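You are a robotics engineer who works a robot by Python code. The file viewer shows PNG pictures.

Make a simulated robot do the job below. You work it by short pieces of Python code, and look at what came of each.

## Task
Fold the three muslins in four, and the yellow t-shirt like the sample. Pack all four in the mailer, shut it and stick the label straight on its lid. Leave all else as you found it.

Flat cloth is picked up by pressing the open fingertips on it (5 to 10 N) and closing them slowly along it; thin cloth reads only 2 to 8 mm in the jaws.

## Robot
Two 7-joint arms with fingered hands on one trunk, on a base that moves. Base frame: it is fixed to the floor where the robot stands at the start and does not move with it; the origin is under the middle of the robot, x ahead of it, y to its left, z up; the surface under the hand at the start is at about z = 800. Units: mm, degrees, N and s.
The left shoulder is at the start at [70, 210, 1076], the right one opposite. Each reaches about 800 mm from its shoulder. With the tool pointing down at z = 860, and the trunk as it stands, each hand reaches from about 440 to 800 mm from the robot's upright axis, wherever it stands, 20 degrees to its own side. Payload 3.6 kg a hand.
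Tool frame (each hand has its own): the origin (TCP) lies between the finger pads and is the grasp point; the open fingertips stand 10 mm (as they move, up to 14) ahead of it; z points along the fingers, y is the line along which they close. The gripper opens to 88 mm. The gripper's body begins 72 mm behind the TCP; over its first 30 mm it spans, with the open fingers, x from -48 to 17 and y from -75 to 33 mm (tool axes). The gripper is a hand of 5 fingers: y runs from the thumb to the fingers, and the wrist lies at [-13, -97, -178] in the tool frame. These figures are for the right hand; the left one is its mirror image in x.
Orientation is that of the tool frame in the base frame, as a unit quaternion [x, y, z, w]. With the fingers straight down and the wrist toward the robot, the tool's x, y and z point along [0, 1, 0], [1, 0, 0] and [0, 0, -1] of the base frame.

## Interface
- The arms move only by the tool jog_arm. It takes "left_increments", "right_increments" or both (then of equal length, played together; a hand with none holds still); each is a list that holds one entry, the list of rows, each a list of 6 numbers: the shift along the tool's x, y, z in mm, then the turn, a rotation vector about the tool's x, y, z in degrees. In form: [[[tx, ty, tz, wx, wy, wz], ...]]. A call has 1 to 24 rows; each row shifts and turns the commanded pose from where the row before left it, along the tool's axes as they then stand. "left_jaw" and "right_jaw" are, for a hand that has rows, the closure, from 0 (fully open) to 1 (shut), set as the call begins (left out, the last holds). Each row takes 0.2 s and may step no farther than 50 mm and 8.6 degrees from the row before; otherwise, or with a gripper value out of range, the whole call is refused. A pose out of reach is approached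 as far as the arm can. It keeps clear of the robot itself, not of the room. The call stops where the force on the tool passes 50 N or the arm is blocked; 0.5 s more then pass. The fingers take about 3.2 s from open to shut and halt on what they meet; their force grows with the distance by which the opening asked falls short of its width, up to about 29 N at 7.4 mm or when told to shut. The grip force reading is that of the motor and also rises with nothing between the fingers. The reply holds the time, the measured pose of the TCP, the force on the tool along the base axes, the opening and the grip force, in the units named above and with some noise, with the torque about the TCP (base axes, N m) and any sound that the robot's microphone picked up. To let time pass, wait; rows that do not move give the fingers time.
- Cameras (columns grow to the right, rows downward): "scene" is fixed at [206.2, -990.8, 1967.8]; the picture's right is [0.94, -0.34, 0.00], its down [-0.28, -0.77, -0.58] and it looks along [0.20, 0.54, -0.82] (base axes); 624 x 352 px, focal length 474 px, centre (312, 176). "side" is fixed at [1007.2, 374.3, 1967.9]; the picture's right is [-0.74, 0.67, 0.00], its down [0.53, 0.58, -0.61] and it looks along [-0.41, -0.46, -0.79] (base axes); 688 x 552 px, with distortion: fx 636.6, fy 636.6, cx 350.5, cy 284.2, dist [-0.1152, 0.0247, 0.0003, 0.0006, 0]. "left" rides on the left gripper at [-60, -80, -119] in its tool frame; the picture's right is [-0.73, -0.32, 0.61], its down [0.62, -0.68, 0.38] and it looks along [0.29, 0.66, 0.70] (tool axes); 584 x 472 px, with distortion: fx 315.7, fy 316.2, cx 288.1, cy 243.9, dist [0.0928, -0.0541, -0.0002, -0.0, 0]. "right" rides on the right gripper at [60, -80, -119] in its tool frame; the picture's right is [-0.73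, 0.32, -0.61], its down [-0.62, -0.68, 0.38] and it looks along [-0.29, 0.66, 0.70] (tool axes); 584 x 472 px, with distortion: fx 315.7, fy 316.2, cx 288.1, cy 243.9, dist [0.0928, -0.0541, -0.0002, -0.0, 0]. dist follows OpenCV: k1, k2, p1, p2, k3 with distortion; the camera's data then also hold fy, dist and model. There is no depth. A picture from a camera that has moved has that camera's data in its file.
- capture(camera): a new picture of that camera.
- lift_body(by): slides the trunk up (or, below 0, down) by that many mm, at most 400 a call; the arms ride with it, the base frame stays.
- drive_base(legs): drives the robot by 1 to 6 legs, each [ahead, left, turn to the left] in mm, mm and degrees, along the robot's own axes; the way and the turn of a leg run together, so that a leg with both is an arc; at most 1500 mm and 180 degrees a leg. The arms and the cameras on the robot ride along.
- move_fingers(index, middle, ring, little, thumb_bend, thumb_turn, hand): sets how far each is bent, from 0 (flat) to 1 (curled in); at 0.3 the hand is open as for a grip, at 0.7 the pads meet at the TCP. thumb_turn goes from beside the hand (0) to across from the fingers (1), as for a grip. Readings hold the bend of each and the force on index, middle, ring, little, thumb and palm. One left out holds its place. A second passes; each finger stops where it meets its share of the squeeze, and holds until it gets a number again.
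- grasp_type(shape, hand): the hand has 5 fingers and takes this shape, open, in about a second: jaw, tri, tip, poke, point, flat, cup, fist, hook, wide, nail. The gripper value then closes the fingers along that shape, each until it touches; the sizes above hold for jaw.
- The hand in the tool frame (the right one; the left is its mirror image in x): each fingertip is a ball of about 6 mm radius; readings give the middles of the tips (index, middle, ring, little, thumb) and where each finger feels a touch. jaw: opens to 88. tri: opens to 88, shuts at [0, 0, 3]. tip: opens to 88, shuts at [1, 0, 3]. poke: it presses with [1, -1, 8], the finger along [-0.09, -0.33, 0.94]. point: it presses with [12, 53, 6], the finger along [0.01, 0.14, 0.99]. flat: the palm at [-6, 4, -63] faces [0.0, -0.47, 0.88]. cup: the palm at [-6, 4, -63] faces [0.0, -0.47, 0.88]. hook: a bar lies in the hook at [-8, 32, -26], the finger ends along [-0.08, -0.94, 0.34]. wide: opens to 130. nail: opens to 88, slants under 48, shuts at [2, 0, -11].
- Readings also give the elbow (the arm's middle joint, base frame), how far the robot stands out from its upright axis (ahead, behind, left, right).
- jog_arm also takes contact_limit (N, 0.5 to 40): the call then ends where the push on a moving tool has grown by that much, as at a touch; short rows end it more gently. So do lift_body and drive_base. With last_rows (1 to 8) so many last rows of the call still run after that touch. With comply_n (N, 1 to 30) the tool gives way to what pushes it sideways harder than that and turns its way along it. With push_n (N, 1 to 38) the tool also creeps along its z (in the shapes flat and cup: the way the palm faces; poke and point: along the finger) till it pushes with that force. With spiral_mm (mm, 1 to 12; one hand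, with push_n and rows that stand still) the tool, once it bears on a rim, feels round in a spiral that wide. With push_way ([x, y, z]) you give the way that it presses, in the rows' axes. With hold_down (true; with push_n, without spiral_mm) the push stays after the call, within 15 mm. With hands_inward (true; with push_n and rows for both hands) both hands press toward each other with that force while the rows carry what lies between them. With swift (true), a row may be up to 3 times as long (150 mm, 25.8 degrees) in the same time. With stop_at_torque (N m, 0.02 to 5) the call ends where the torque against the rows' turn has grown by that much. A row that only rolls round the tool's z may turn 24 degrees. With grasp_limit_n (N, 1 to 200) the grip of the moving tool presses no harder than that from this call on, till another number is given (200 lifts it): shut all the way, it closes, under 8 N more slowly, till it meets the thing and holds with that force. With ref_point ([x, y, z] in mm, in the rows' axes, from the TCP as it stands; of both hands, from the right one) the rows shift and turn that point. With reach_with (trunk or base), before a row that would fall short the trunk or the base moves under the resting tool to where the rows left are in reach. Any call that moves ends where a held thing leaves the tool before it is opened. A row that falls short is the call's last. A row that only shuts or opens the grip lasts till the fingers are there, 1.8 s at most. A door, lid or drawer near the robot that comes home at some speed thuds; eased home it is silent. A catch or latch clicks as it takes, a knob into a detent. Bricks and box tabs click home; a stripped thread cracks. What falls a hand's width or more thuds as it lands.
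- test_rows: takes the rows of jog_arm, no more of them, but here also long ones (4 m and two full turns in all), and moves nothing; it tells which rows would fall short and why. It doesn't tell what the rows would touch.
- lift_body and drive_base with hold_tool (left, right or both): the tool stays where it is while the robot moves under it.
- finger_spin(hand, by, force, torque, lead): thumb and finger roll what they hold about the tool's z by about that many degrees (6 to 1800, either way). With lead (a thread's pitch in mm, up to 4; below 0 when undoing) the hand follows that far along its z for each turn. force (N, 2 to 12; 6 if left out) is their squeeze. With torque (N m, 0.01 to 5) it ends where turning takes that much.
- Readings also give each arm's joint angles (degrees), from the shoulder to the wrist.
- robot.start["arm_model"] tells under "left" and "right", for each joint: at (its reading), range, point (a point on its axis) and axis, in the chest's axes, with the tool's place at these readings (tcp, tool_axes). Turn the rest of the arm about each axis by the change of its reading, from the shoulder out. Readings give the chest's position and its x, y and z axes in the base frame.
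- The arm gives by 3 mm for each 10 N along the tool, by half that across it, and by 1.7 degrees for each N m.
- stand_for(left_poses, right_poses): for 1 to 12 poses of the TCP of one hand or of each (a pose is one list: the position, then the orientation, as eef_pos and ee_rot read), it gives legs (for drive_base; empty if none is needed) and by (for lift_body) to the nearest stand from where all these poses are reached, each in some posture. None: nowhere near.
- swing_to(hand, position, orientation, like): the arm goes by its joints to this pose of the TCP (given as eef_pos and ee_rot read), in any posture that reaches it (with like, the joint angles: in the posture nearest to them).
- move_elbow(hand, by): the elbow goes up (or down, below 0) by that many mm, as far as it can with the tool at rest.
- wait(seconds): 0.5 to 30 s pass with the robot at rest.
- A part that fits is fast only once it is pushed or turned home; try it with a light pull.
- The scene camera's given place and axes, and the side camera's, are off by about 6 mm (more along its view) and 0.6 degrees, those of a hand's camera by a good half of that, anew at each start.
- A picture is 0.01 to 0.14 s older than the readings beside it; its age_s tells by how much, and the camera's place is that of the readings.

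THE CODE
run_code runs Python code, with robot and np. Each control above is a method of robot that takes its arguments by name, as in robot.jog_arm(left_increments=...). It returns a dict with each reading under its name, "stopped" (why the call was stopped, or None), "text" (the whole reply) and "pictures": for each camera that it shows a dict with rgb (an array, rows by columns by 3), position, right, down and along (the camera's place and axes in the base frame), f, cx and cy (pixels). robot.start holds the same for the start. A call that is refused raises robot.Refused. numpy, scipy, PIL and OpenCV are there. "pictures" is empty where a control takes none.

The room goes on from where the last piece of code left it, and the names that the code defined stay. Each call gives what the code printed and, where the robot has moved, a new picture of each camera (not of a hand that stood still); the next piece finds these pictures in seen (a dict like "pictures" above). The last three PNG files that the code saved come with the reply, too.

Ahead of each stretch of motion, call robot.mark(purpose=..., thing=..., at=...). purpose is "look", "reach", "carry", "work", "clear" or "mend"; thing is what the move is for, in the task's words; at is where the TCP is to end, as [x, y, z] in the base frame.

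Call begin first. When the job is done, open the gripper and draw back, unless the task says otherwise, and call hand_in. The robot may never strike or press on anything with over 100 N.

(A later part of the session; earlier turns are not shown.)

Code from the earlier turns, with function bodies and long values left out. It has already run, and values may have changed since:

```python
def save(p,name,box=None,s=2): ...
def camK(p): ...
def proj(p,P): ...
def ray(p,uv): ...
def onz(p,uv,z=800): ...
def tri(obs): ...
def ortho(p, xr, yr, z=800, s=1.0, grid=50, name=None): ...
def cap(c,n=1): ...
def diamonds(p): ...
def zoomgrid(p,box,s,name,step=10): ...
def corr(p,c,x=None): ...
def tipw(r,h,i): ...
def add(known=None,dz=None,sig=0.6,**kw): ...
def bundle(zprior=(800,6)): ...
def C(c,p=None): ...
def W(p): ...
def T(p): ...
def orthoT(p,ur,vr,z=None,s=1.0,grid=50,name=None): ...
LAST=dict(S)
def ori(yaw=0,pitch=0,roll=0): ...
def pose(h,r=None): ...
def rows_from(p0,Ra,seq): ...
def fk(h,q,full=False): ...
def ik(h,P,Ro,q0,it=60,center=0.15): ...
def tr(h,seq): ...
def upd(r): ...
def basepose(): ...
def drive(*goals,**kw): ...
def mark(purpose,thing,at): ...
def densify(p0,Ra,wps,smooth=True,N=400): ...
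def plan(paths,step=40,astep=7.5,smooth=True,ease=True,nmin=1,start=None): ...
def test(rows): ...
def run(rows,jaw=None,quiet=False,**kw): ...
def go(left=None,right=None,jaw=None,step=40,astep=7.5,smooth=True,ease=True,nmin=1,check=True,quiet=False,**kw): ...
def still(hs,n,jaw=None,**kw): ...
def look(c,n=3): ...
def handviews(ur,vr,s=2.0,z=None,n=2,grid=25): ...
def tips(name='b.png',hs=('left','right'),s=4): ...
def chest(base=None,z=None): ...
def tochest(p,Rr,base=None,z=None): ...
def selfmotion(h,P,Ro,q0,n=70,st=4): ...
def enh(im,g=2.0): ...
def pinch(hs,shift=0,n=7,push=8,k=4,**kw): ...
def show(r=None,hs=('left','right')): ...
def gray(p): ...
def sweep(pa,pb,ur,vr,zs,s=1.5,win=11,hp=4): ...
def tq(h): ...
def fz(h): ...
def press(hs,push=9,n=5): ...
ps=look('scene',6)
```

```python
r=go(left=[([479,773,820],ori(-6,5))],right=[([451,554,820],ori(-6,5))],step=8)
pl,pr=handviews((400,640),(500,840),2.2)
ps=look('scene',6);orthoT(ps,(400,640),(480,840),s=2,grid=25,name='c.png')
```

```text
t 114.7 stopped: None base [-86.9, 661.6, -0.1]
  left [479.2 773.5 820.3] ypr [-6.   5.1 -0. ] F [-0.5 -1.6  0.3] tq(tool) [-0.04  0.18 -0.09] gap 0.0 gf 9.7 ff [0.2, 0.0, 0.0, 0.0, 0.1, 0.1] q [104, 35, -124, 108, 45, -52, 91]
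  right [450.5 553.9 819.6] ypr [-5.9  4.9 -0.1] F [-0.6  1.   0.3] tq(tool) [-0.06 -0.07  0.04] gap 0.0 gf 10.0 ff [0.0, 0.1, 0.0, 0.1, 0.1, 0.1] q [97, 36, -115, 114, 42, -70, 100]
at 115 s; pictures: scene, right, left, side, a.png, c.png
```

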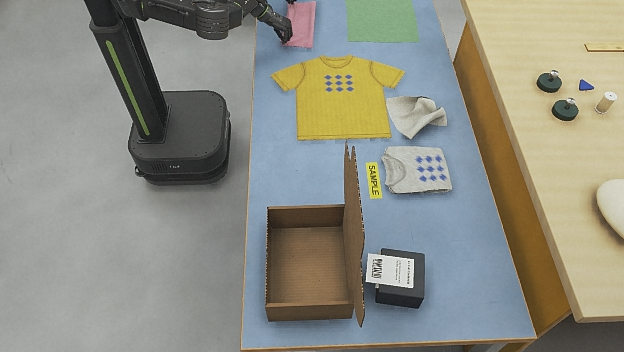

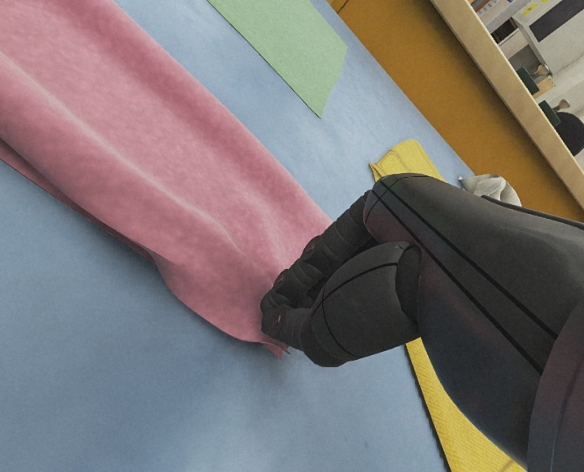

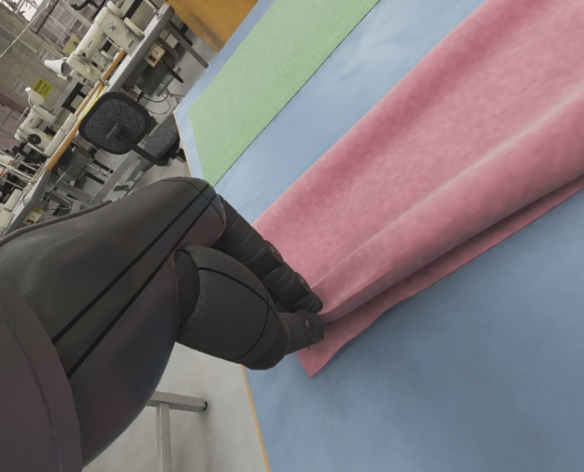

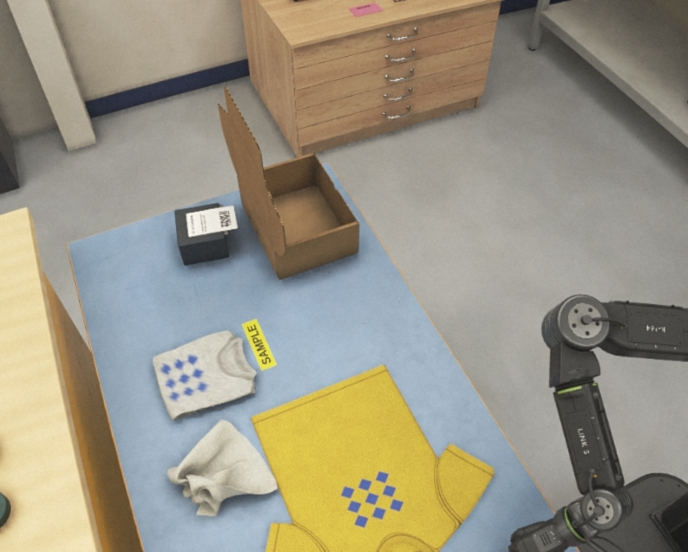

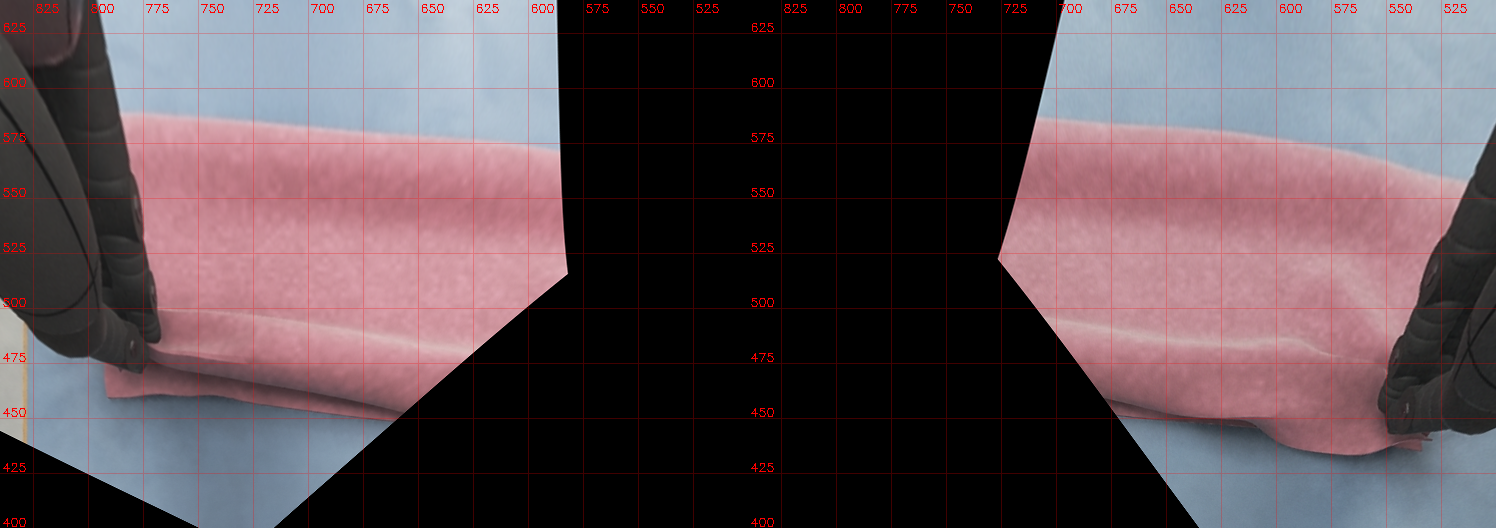

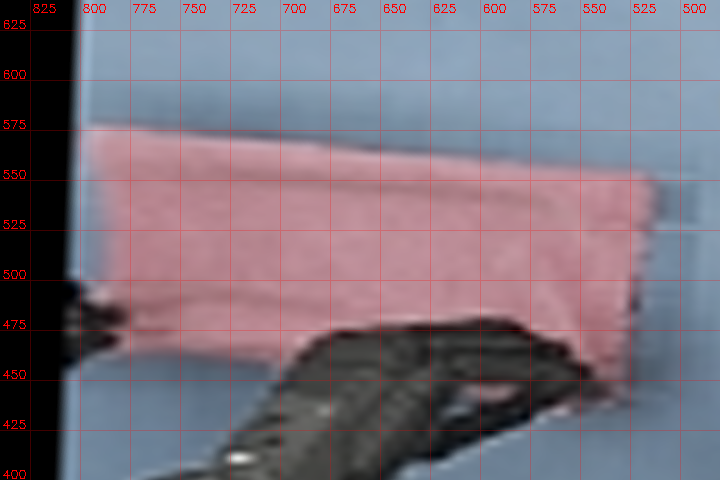

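```python
mark('mend','pink muslin',[492,661,822])
r=go(left=[([535,770,868],ori(-6,2)),([586,764,894],ori(-6,0)),([547,768,857],ori(-6,2)),([507,771,822],ori(-6,3))],
     right=[([507,550,870],ori(-6,2)),([558,544,898],ori(-6,0)),([517,548,859],ori(-6,2)),([477,552,823],ori(-6,3))],step=15)
ps=look('scene',4);orthoT(ps,(400,640),(480,840),s=2,grid=25,name='b.png')
mark('clear','pink muslin',[478,661,850])
rows=plan({'left':[([494,772,822],ori(-6,3))],'right':[([464,553,823],ori(-6,3))]},nmin=5,ease=False)
r=run(rows,jaw=0.65,quiet=True)
pl,pr=handviews((400,640),(500,840),2.2)
ps=look('scene',6);orthoT(ps,(400,640),(480,840),s=2,grid=25,name='c.png')
```

```text
t 118.8 stopped: None base [-86.9, 661.6, -0.1]
  left [506.9 770.4 821.9] ypr [-6.4  2.9  0. ] F [-0.4 -1.   0.3] tq(tool) [-0.    0.12 -0.08] gap 0.0 gf 9.6 ff [0.1, 0.1, 0.0, 0.0, 0.0, 0.0] q [104, 31, -124, 100, 53, -48, 84]
  right [477.1 552.1 823.1] ypr [-5.9  3.   0.1] F [-0.4  0.5  0.5] tq(tool) [-0.01 -0.03  0.02] gap 0.0 gf 10.1 ff [0.0, 0.0, 0.0, 0.0, 0.0, 0.1] q [98, 34, -115, 107, 48, -66, 95]
at 120 s; pictures: scene, right, left, side, b.png, a.png, c.png
```

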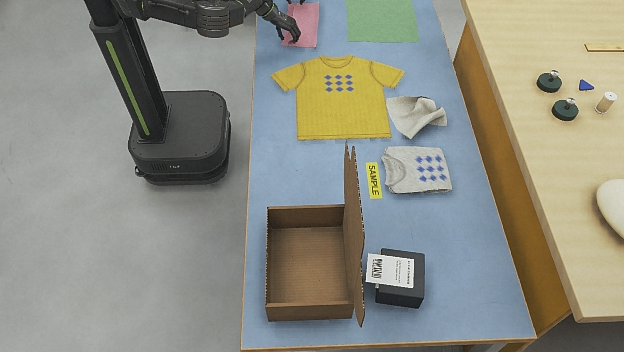

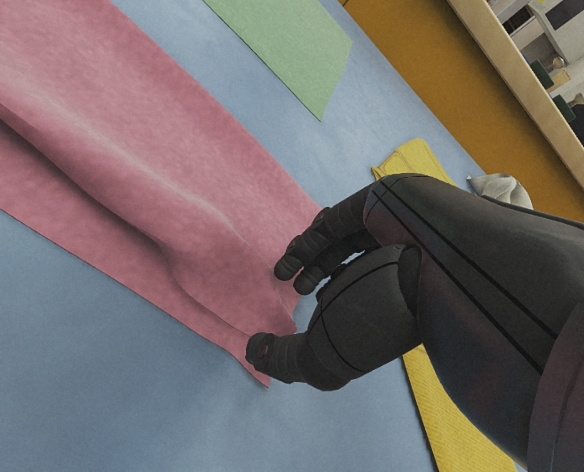

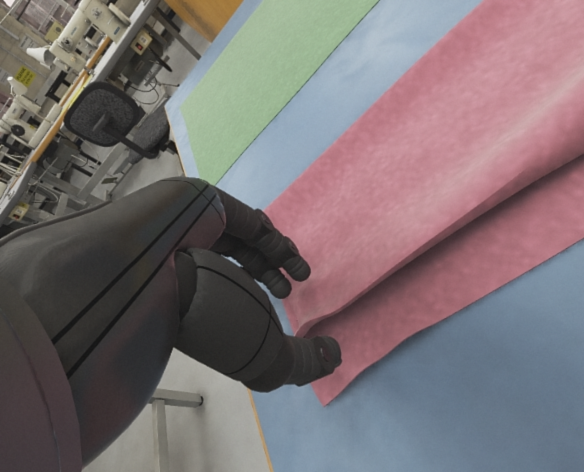

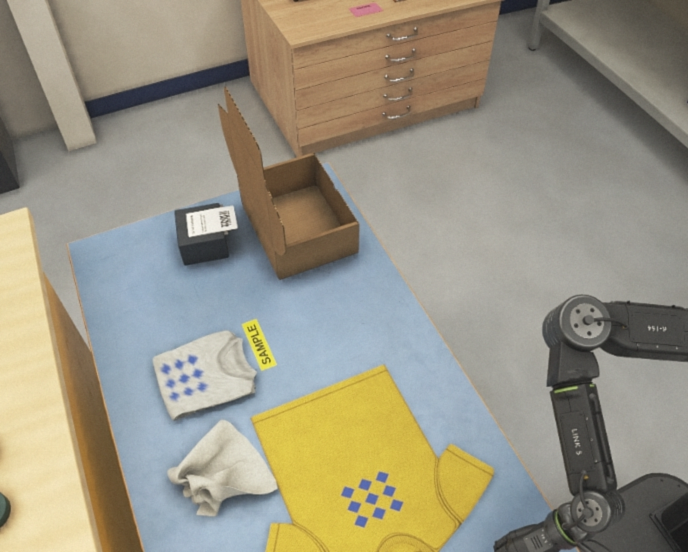

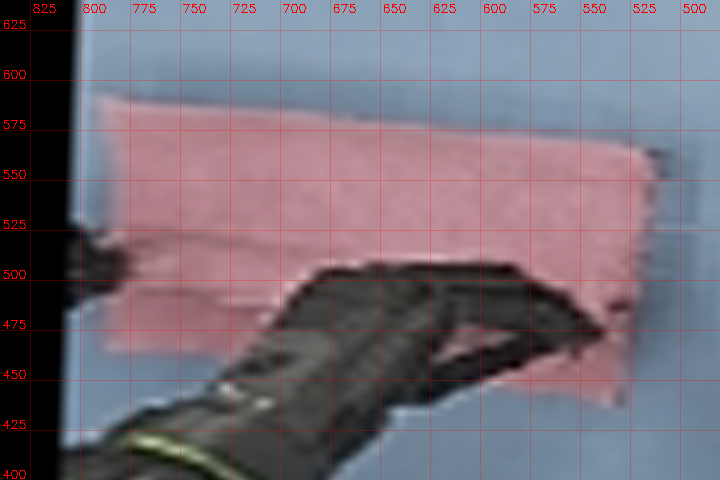

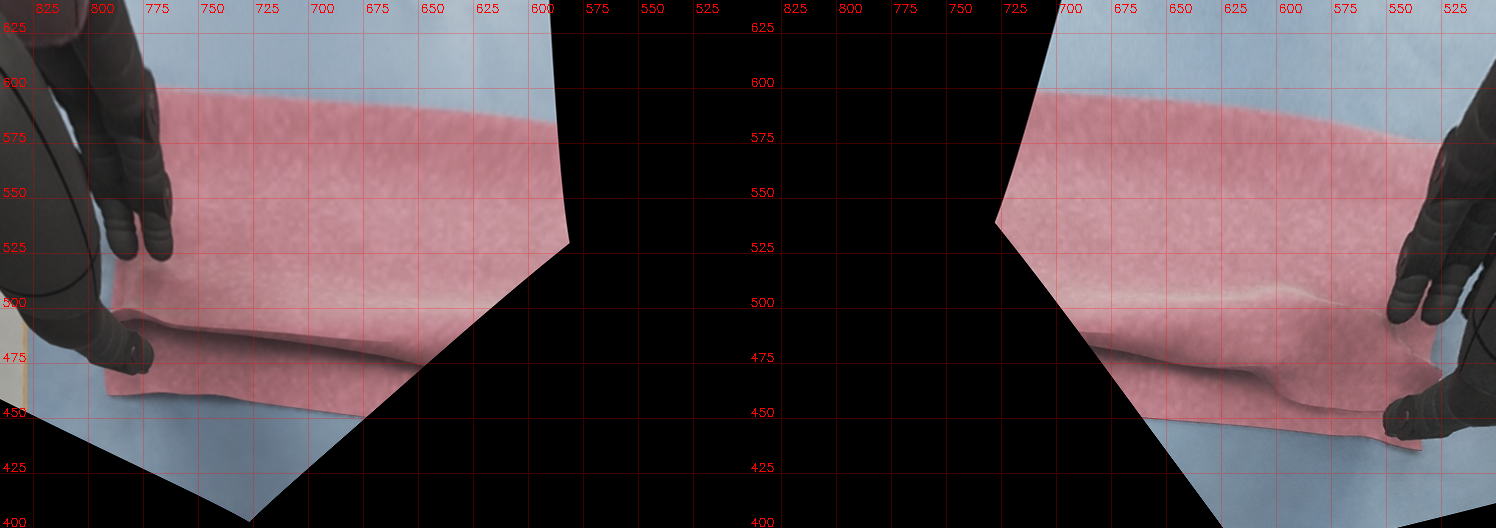

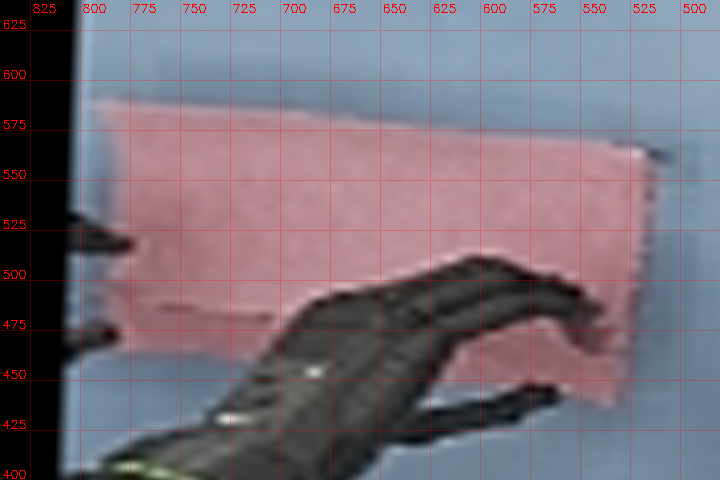

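```python
mark('reach','pink muslin',[512,655,875])
r=go(left=[([485,785,865],ori(-4,2)),([440,850,950],ori(0,0))],right=[([462,565,862],ori(8,2)),([510,640,880],ori(84,0.5))],jaw={'left':0.55,'right':0.55})
pl,pr=handviews((400,640),(490,830),2.2)
ps=look('scene',6);orthoT(ps,(400,640),(480,840),s=2,grid=25,name='c.png')
```

```text
t 123.5 stopped: None base [-86.9, 661.6, -0.1]
  left [439.3 850.3 949.9] ypr [-0.2  0.1 -0.1] F [-0.3 -0.8  0.3] tq(tool) [-0.03  0.11 -0.04] gap 38.5 gf 0.1 ff [0.0, 0.0, 0.1, 0.0, 0.0, 0.0] q [127, 50, -124, 118, 72, -60, 73]
  right [509.9 640.5 879.8] ypr [83.9  0.3 -0.2] F [-0.8 -0.1  0. ] tq(tool) [-0.   -0.11  0.05] gap 39.2 gf 0.1 ff [0.1, 0.0, 0.0, 0.0, 0.0, 0.1] q [91, 22, -95, 66, 120, -59, -49]
at 123 s; pictures: scene, right, left, side, a.png, c.png
```

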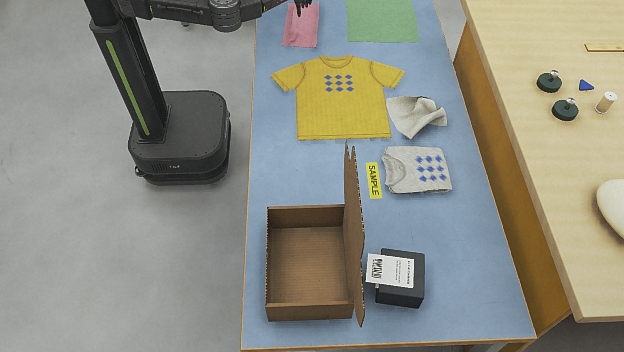

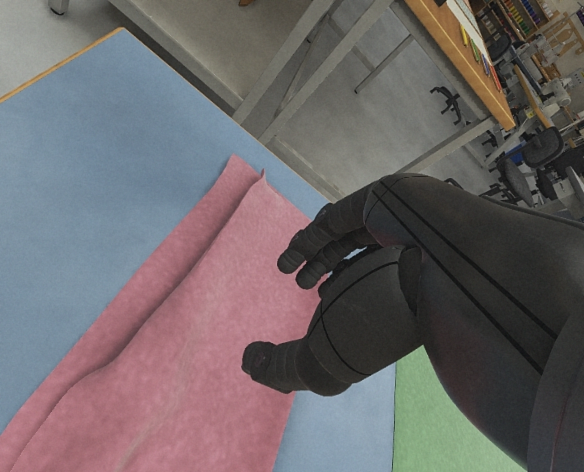

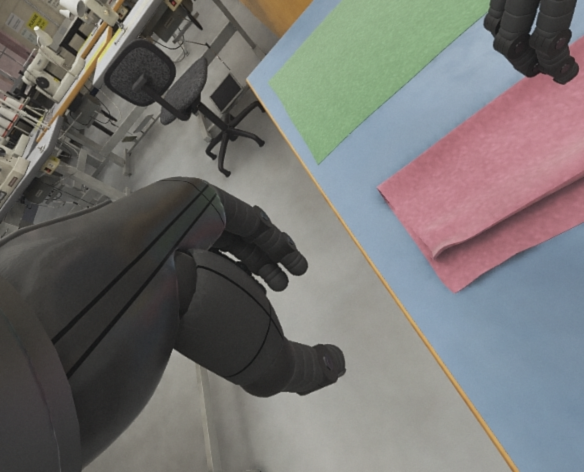

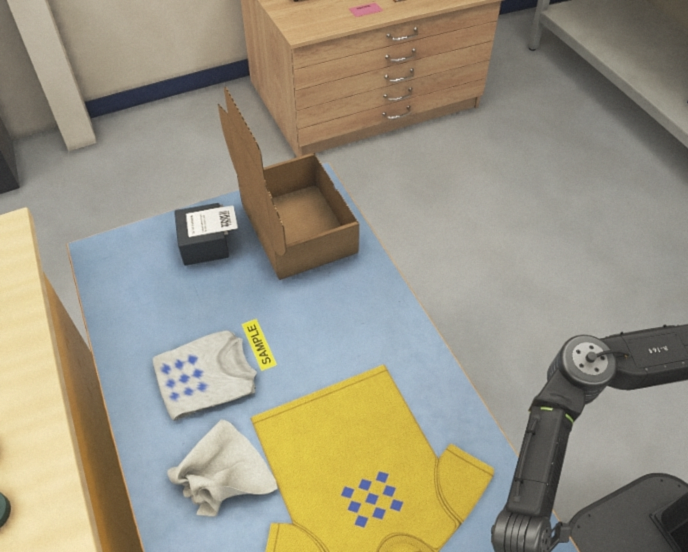

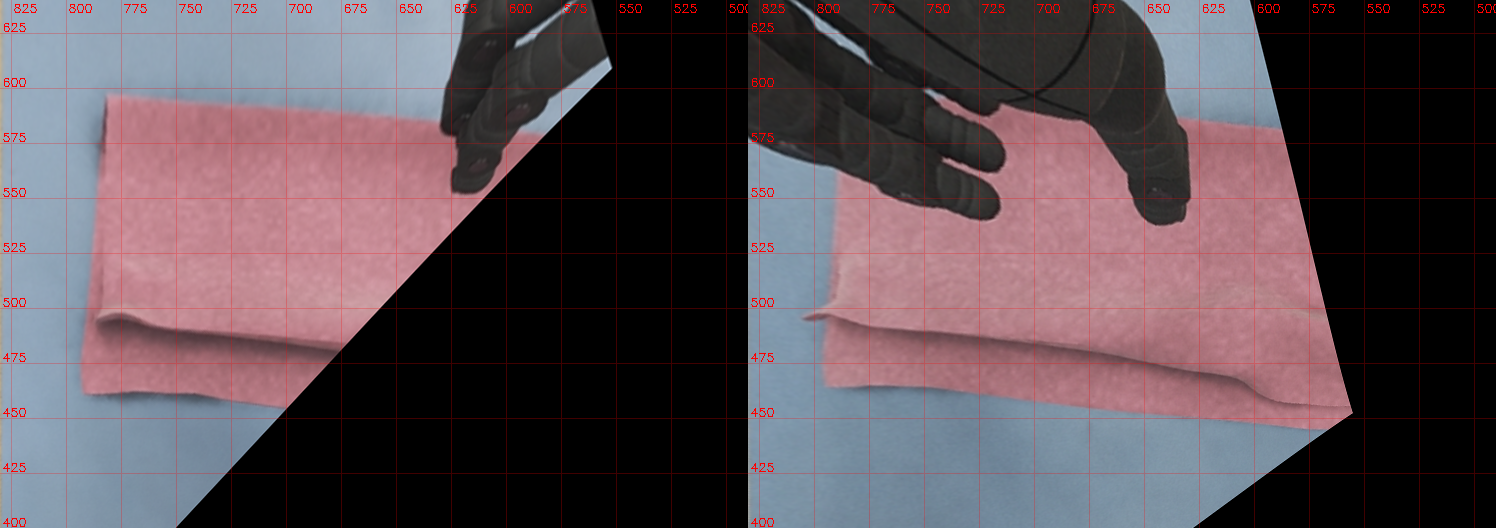

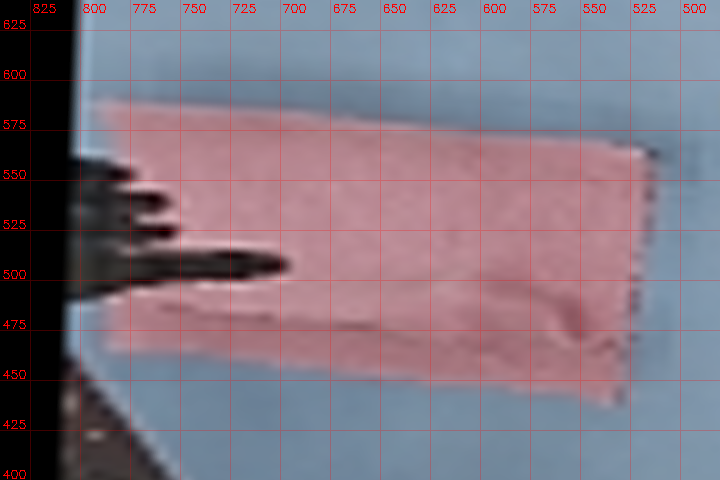

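```python
pl,pr=look('left',10),look('right',10)
save(enh(pl['rgb'],1.6),'a.png',(370,150,584,310),7)
save(enh(pr['rgb'],1.6),'b.png',(0,140,320,472),4)
ps=look('scene',12);save(enh(ps['rgb'],1.6),'c.png',(275,0,330,55),18)
```

```text
at 123 s; pictures: a.png, b.png, c.png
```

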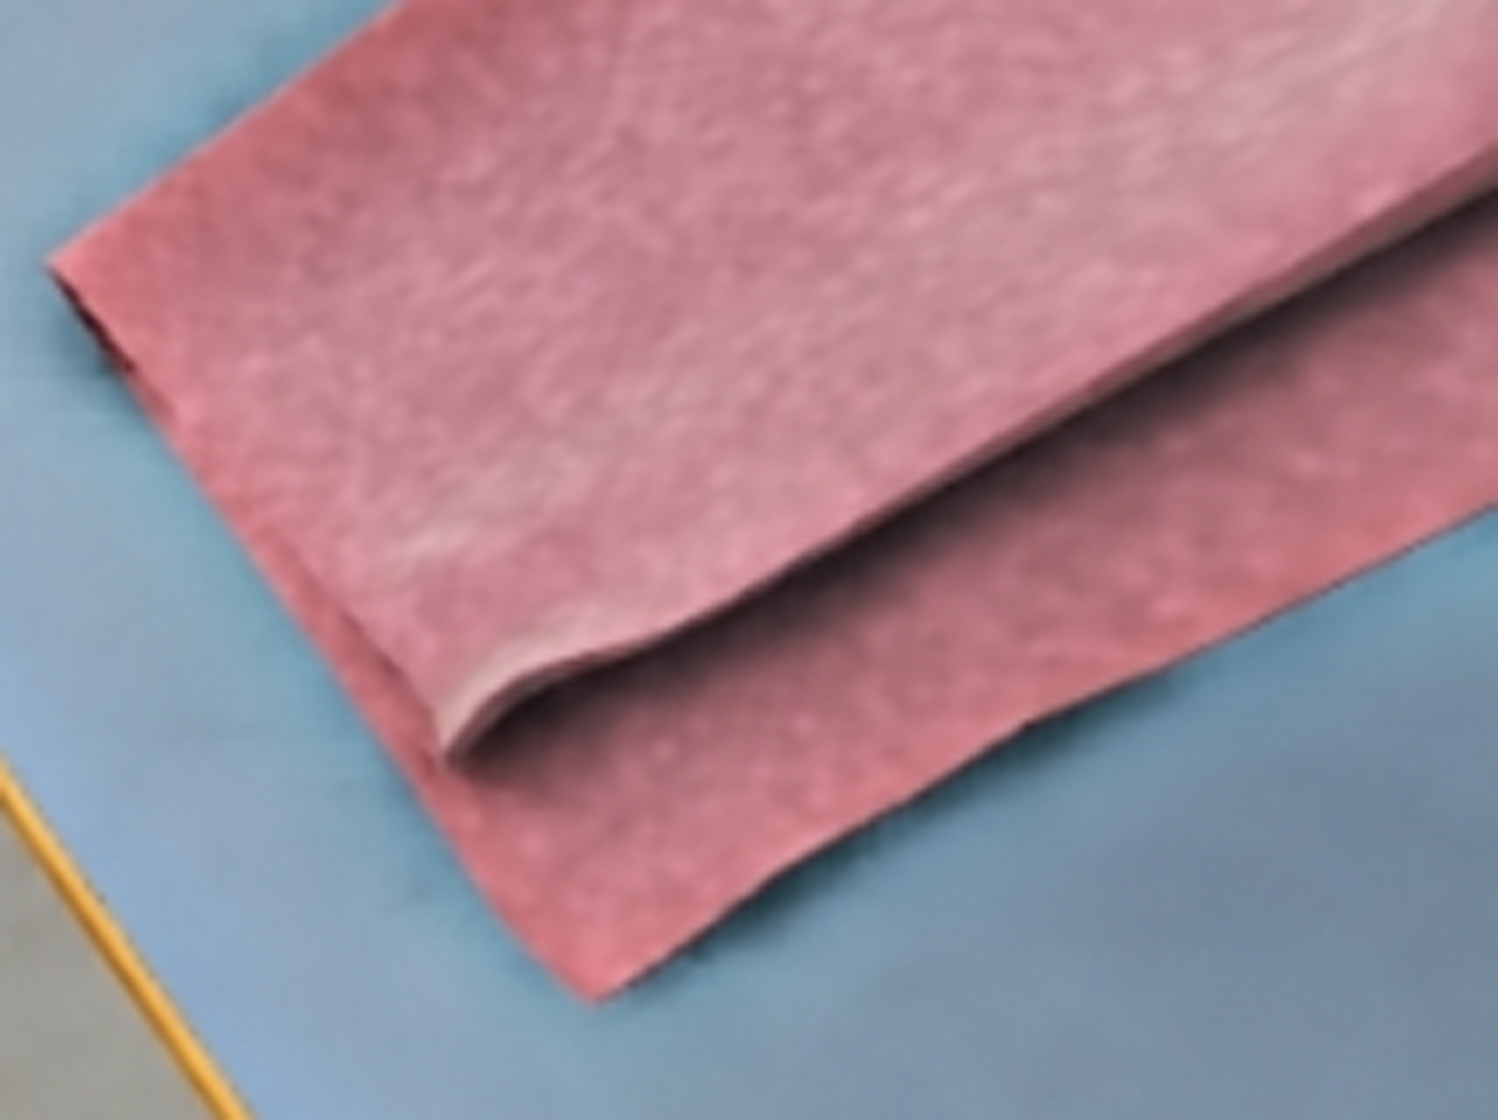

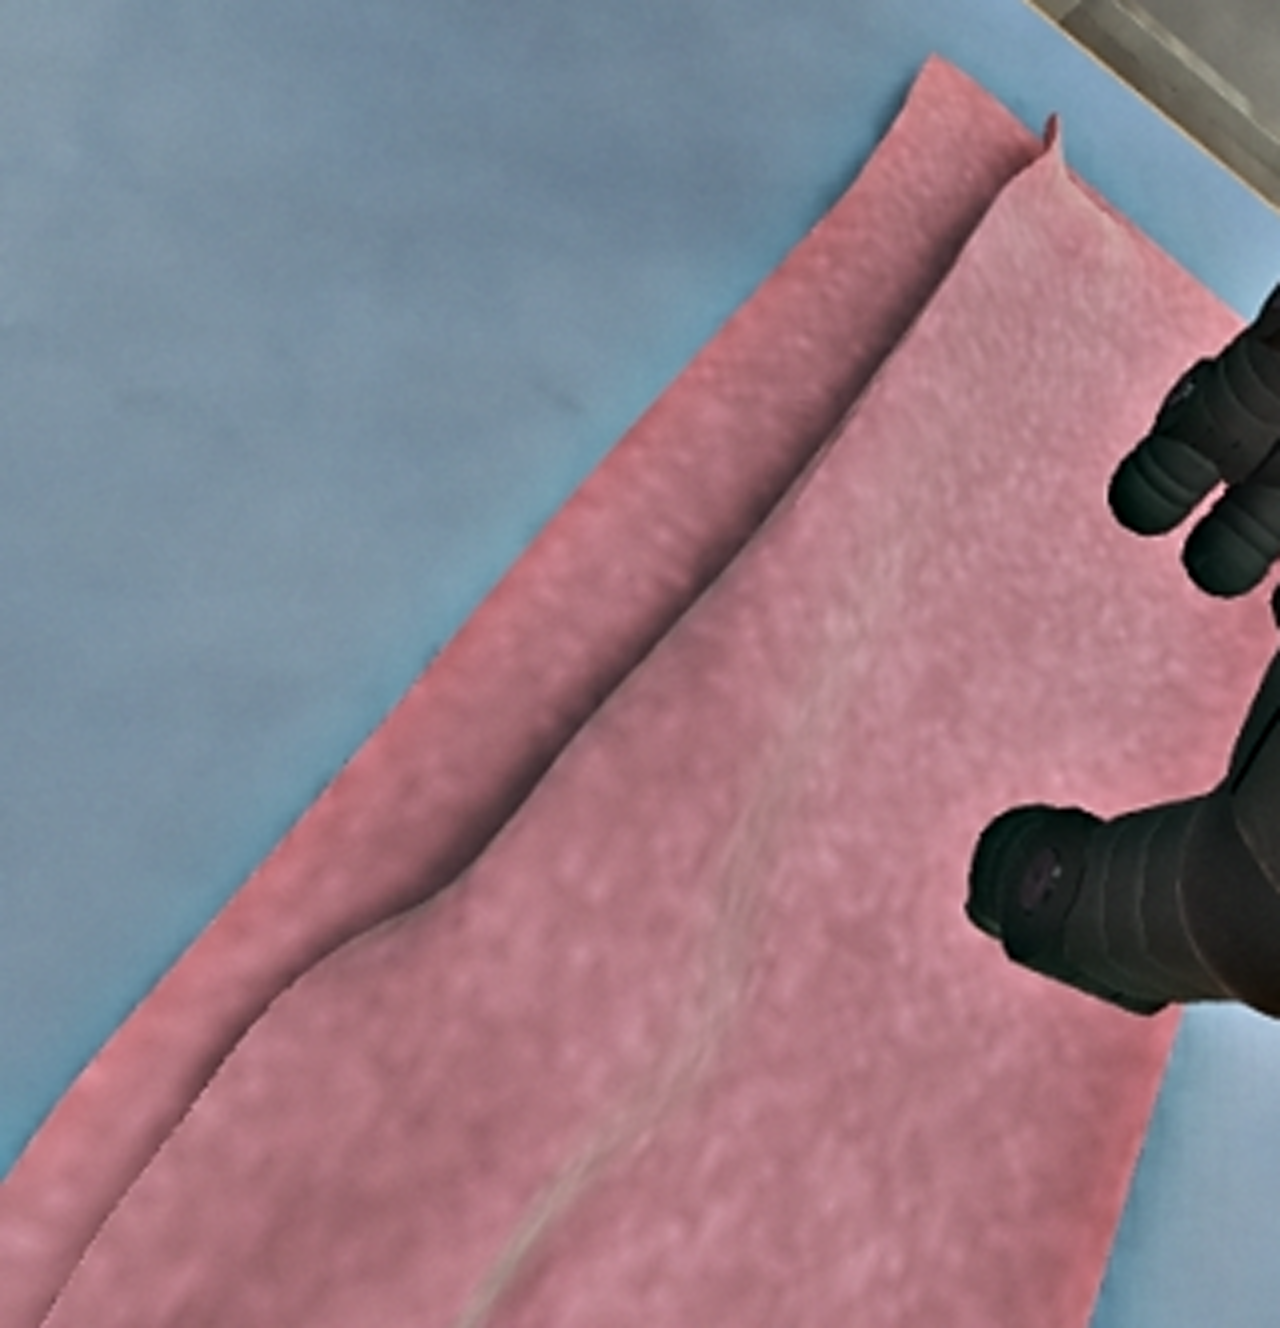

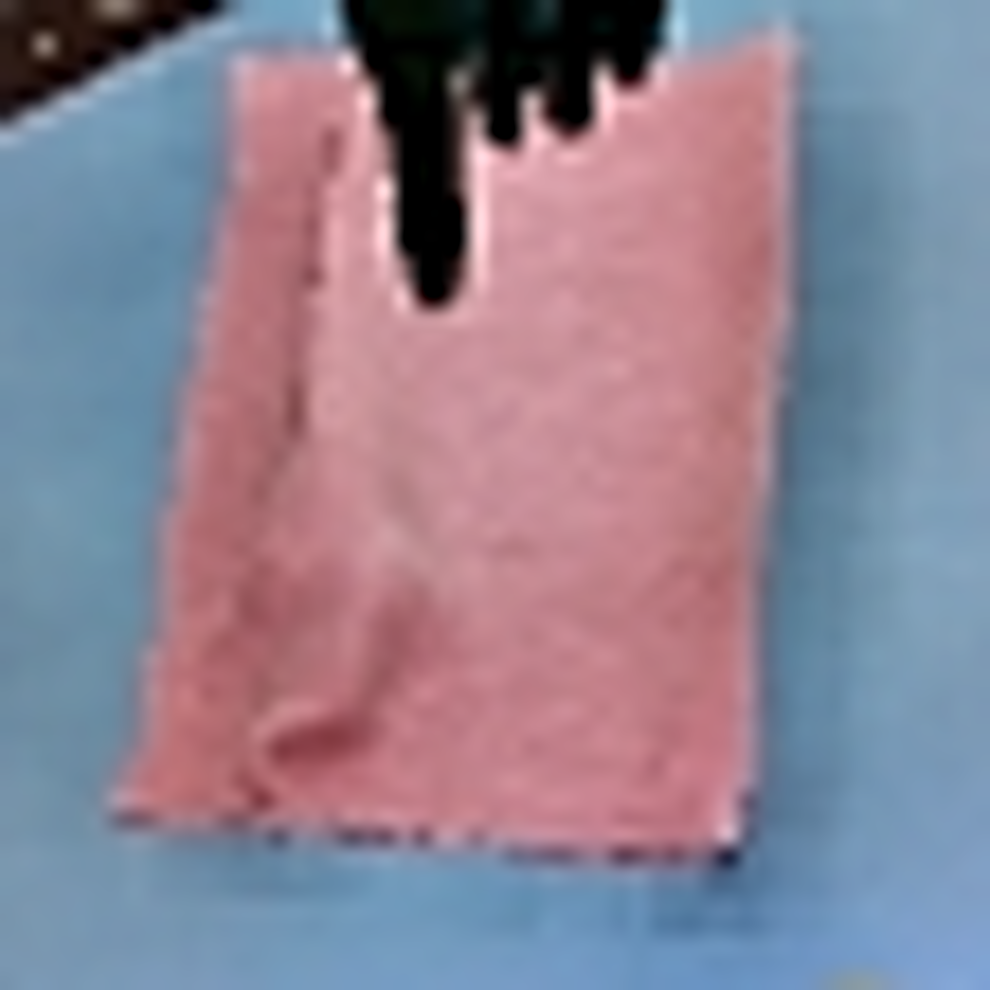

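```python
mark('reach','pink muslin',[517,654.5,812])
r=go(right=[([517,654.5,817],ori(84,0.5))],step=25,quiet=True)
press(['right'],11)
print(LAST['right_fingertips'])
r=pinch(['right'],0,n=10,push=11)
print(LAST['right_fingertips'])
pl,pr=handviews((400,640),(490,830),2.2)
ps=look('scene',6);orthoT(ps,(400,640),(480,840),s=2,grid=25,name='c.png')
```

```text
t 126.3 stopped: None base [-86.9, 661.5, -0.1]
  right [517.6 654.8 810.8] ypr [84.   0.4 -0.4] F [-1.2 -0.3 13.2] tq(tool) [ 0.17 -0.16  0.09] gap 39.9 gf 0.1 ff [0.0, 0.0, 0.0, 0.0, 0.0, 0.0] q [84, 18, -96, 59, 119, -54, -54]
right push 13.3 arm toward fingers -5.8 half span 25.9
[[4.4, 25.2, 2.8], [-9.2, 25.1, 3.2], [-22.8, 26.9, 0.2], [-36.5, 28.2, -10.1], [-0.4, -26.5, 2.4]]
t 130.3 stopped: None base [-86.9, 661.6, -0.1]
  right [517.9 654.1 812. ] ypr [84.   0.2 -0.4] F [-1.1 -2.1 10.4] tq(tool) [ 0.15 -0.09  0.04] gap 0.0 gf 9.9 ff [0.0, 0.0, 0.0, 0.0, 0.0, 0.0] q [84, 18, -96, 59, 119, -55, -54]
[[4.5, 1.1, 2.6], [-8.7, 1.1, 3.7], [-23.2, -0.8, 1.1], [-34.2, -0.8, -10.3], [1.2, -12.8, 4.0]]
at 130 s; pictures: scene, right, side, a.png, c.png
```

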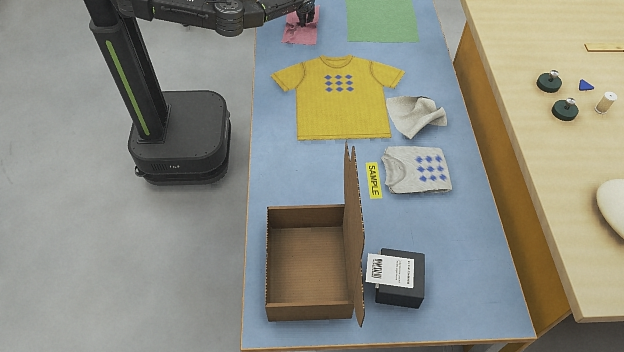

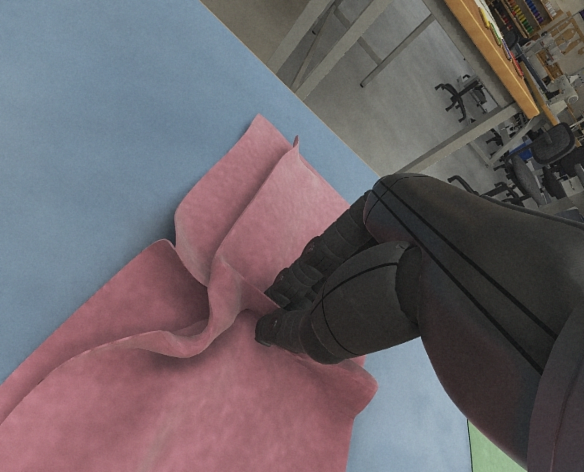

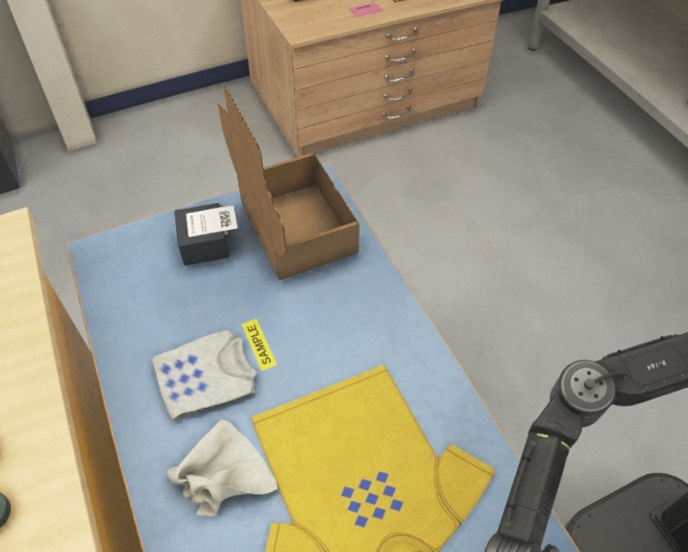

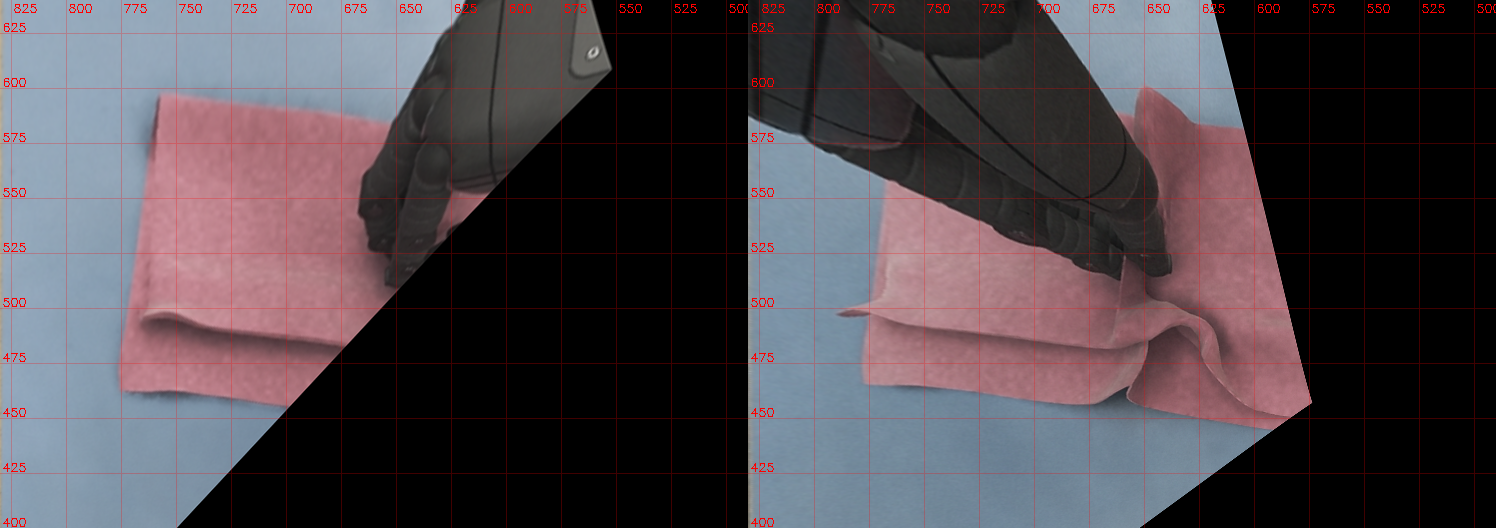

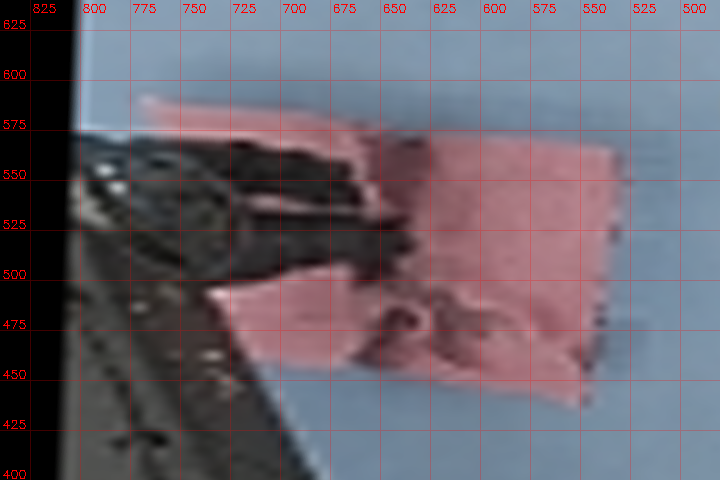

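```python
mark('work','pink muslin',[600,565,945])
r=go(right=[([518,652,880],ori(84,0)),([530,635,940],ori(62,0)),([600,565,950],ori(0,0))],step=22,astep=6)
pl,pr=look('left',3),look('right',3)
save(pl,'a.png',(300,0,584,300),4)
ps=look('scene',6);save(ps,'c.png',(275,0,365,55),12)
```

```text
t 134.7 stopped: None base [-86.9, 661.6, -0.1]
  right [599.8 564.1 944.2] ypr [-0.  -0.3  0.4] F [-0.8  0.9  0. ] tq(tool) [-0.07 -0.12  0.06] gap 0.0 gf 10.0 ff [0.0, 0.0, 0.1, 0.0, 0.1, 0.0] q [113, 18, -122, 68, 90, -51, 55]
at 136 s; pictures: scene, right, side, a.png, c.png
```

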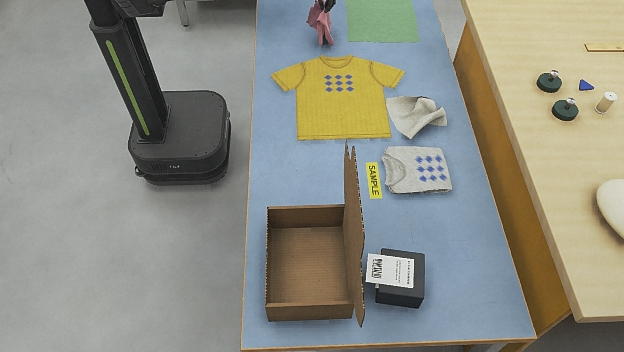

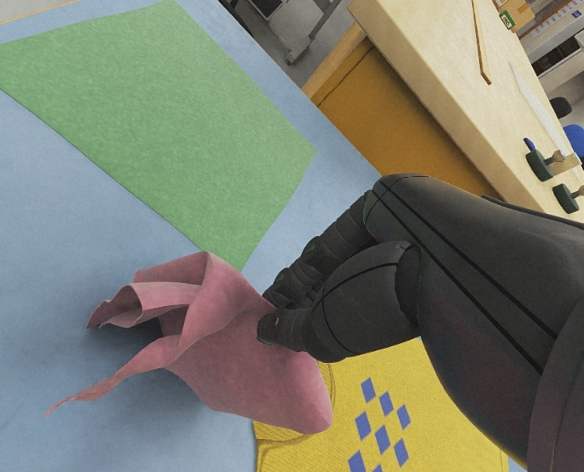

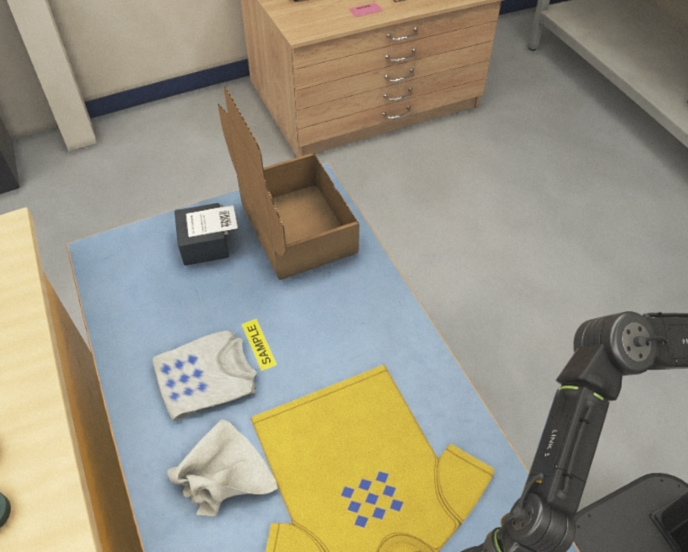

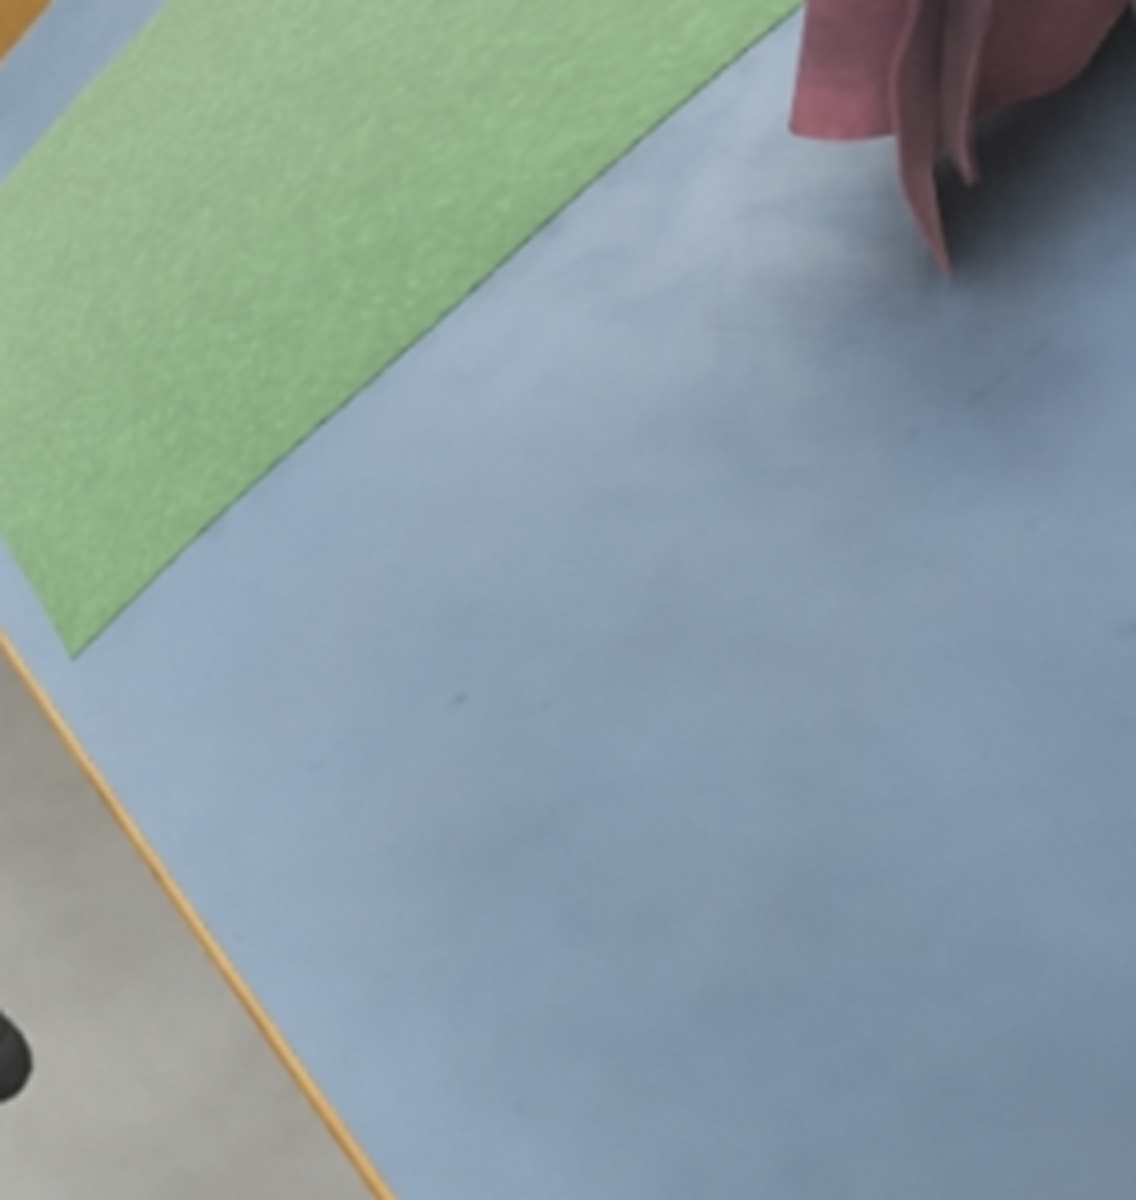

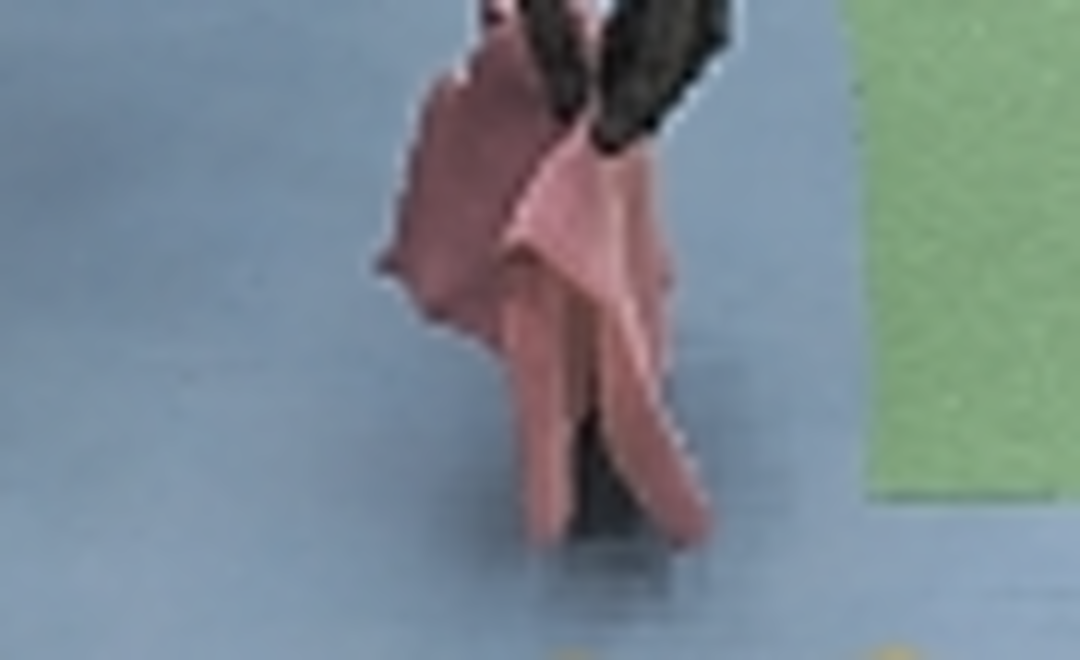

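```python
r=go(right=[([560,565,928],ori(0,4)),([490,565,885],ori(0,10)),([425,565,842],ori(0,14)),([385,565,822],ori(0,15))],step=16)
pl,pr=handviews((340,600),(460,800),2.2)
ps=look('scene',6);orthoT(ps,(340,600),(440,800),s=2,grid=25,name='c.png')
```

```text
t 140.4 stopped: None base [-86.9, 661.6, -0.1]
  right [384.8 565.4 822.4] ypr [-0.  15.1 -0.2] F [-0.4  0.1  0.9] tq(tool) [ 0.07 -0.02 -0.01] gap 0.0 gf 10.1 ff [0.1, 0.0, 0.0, 0.1, 0.0, 0.1] q [106, 32, -131, 132, 25, -77, 122]
at 141 s; pictures: scene, right, side, a.png, c.png
```

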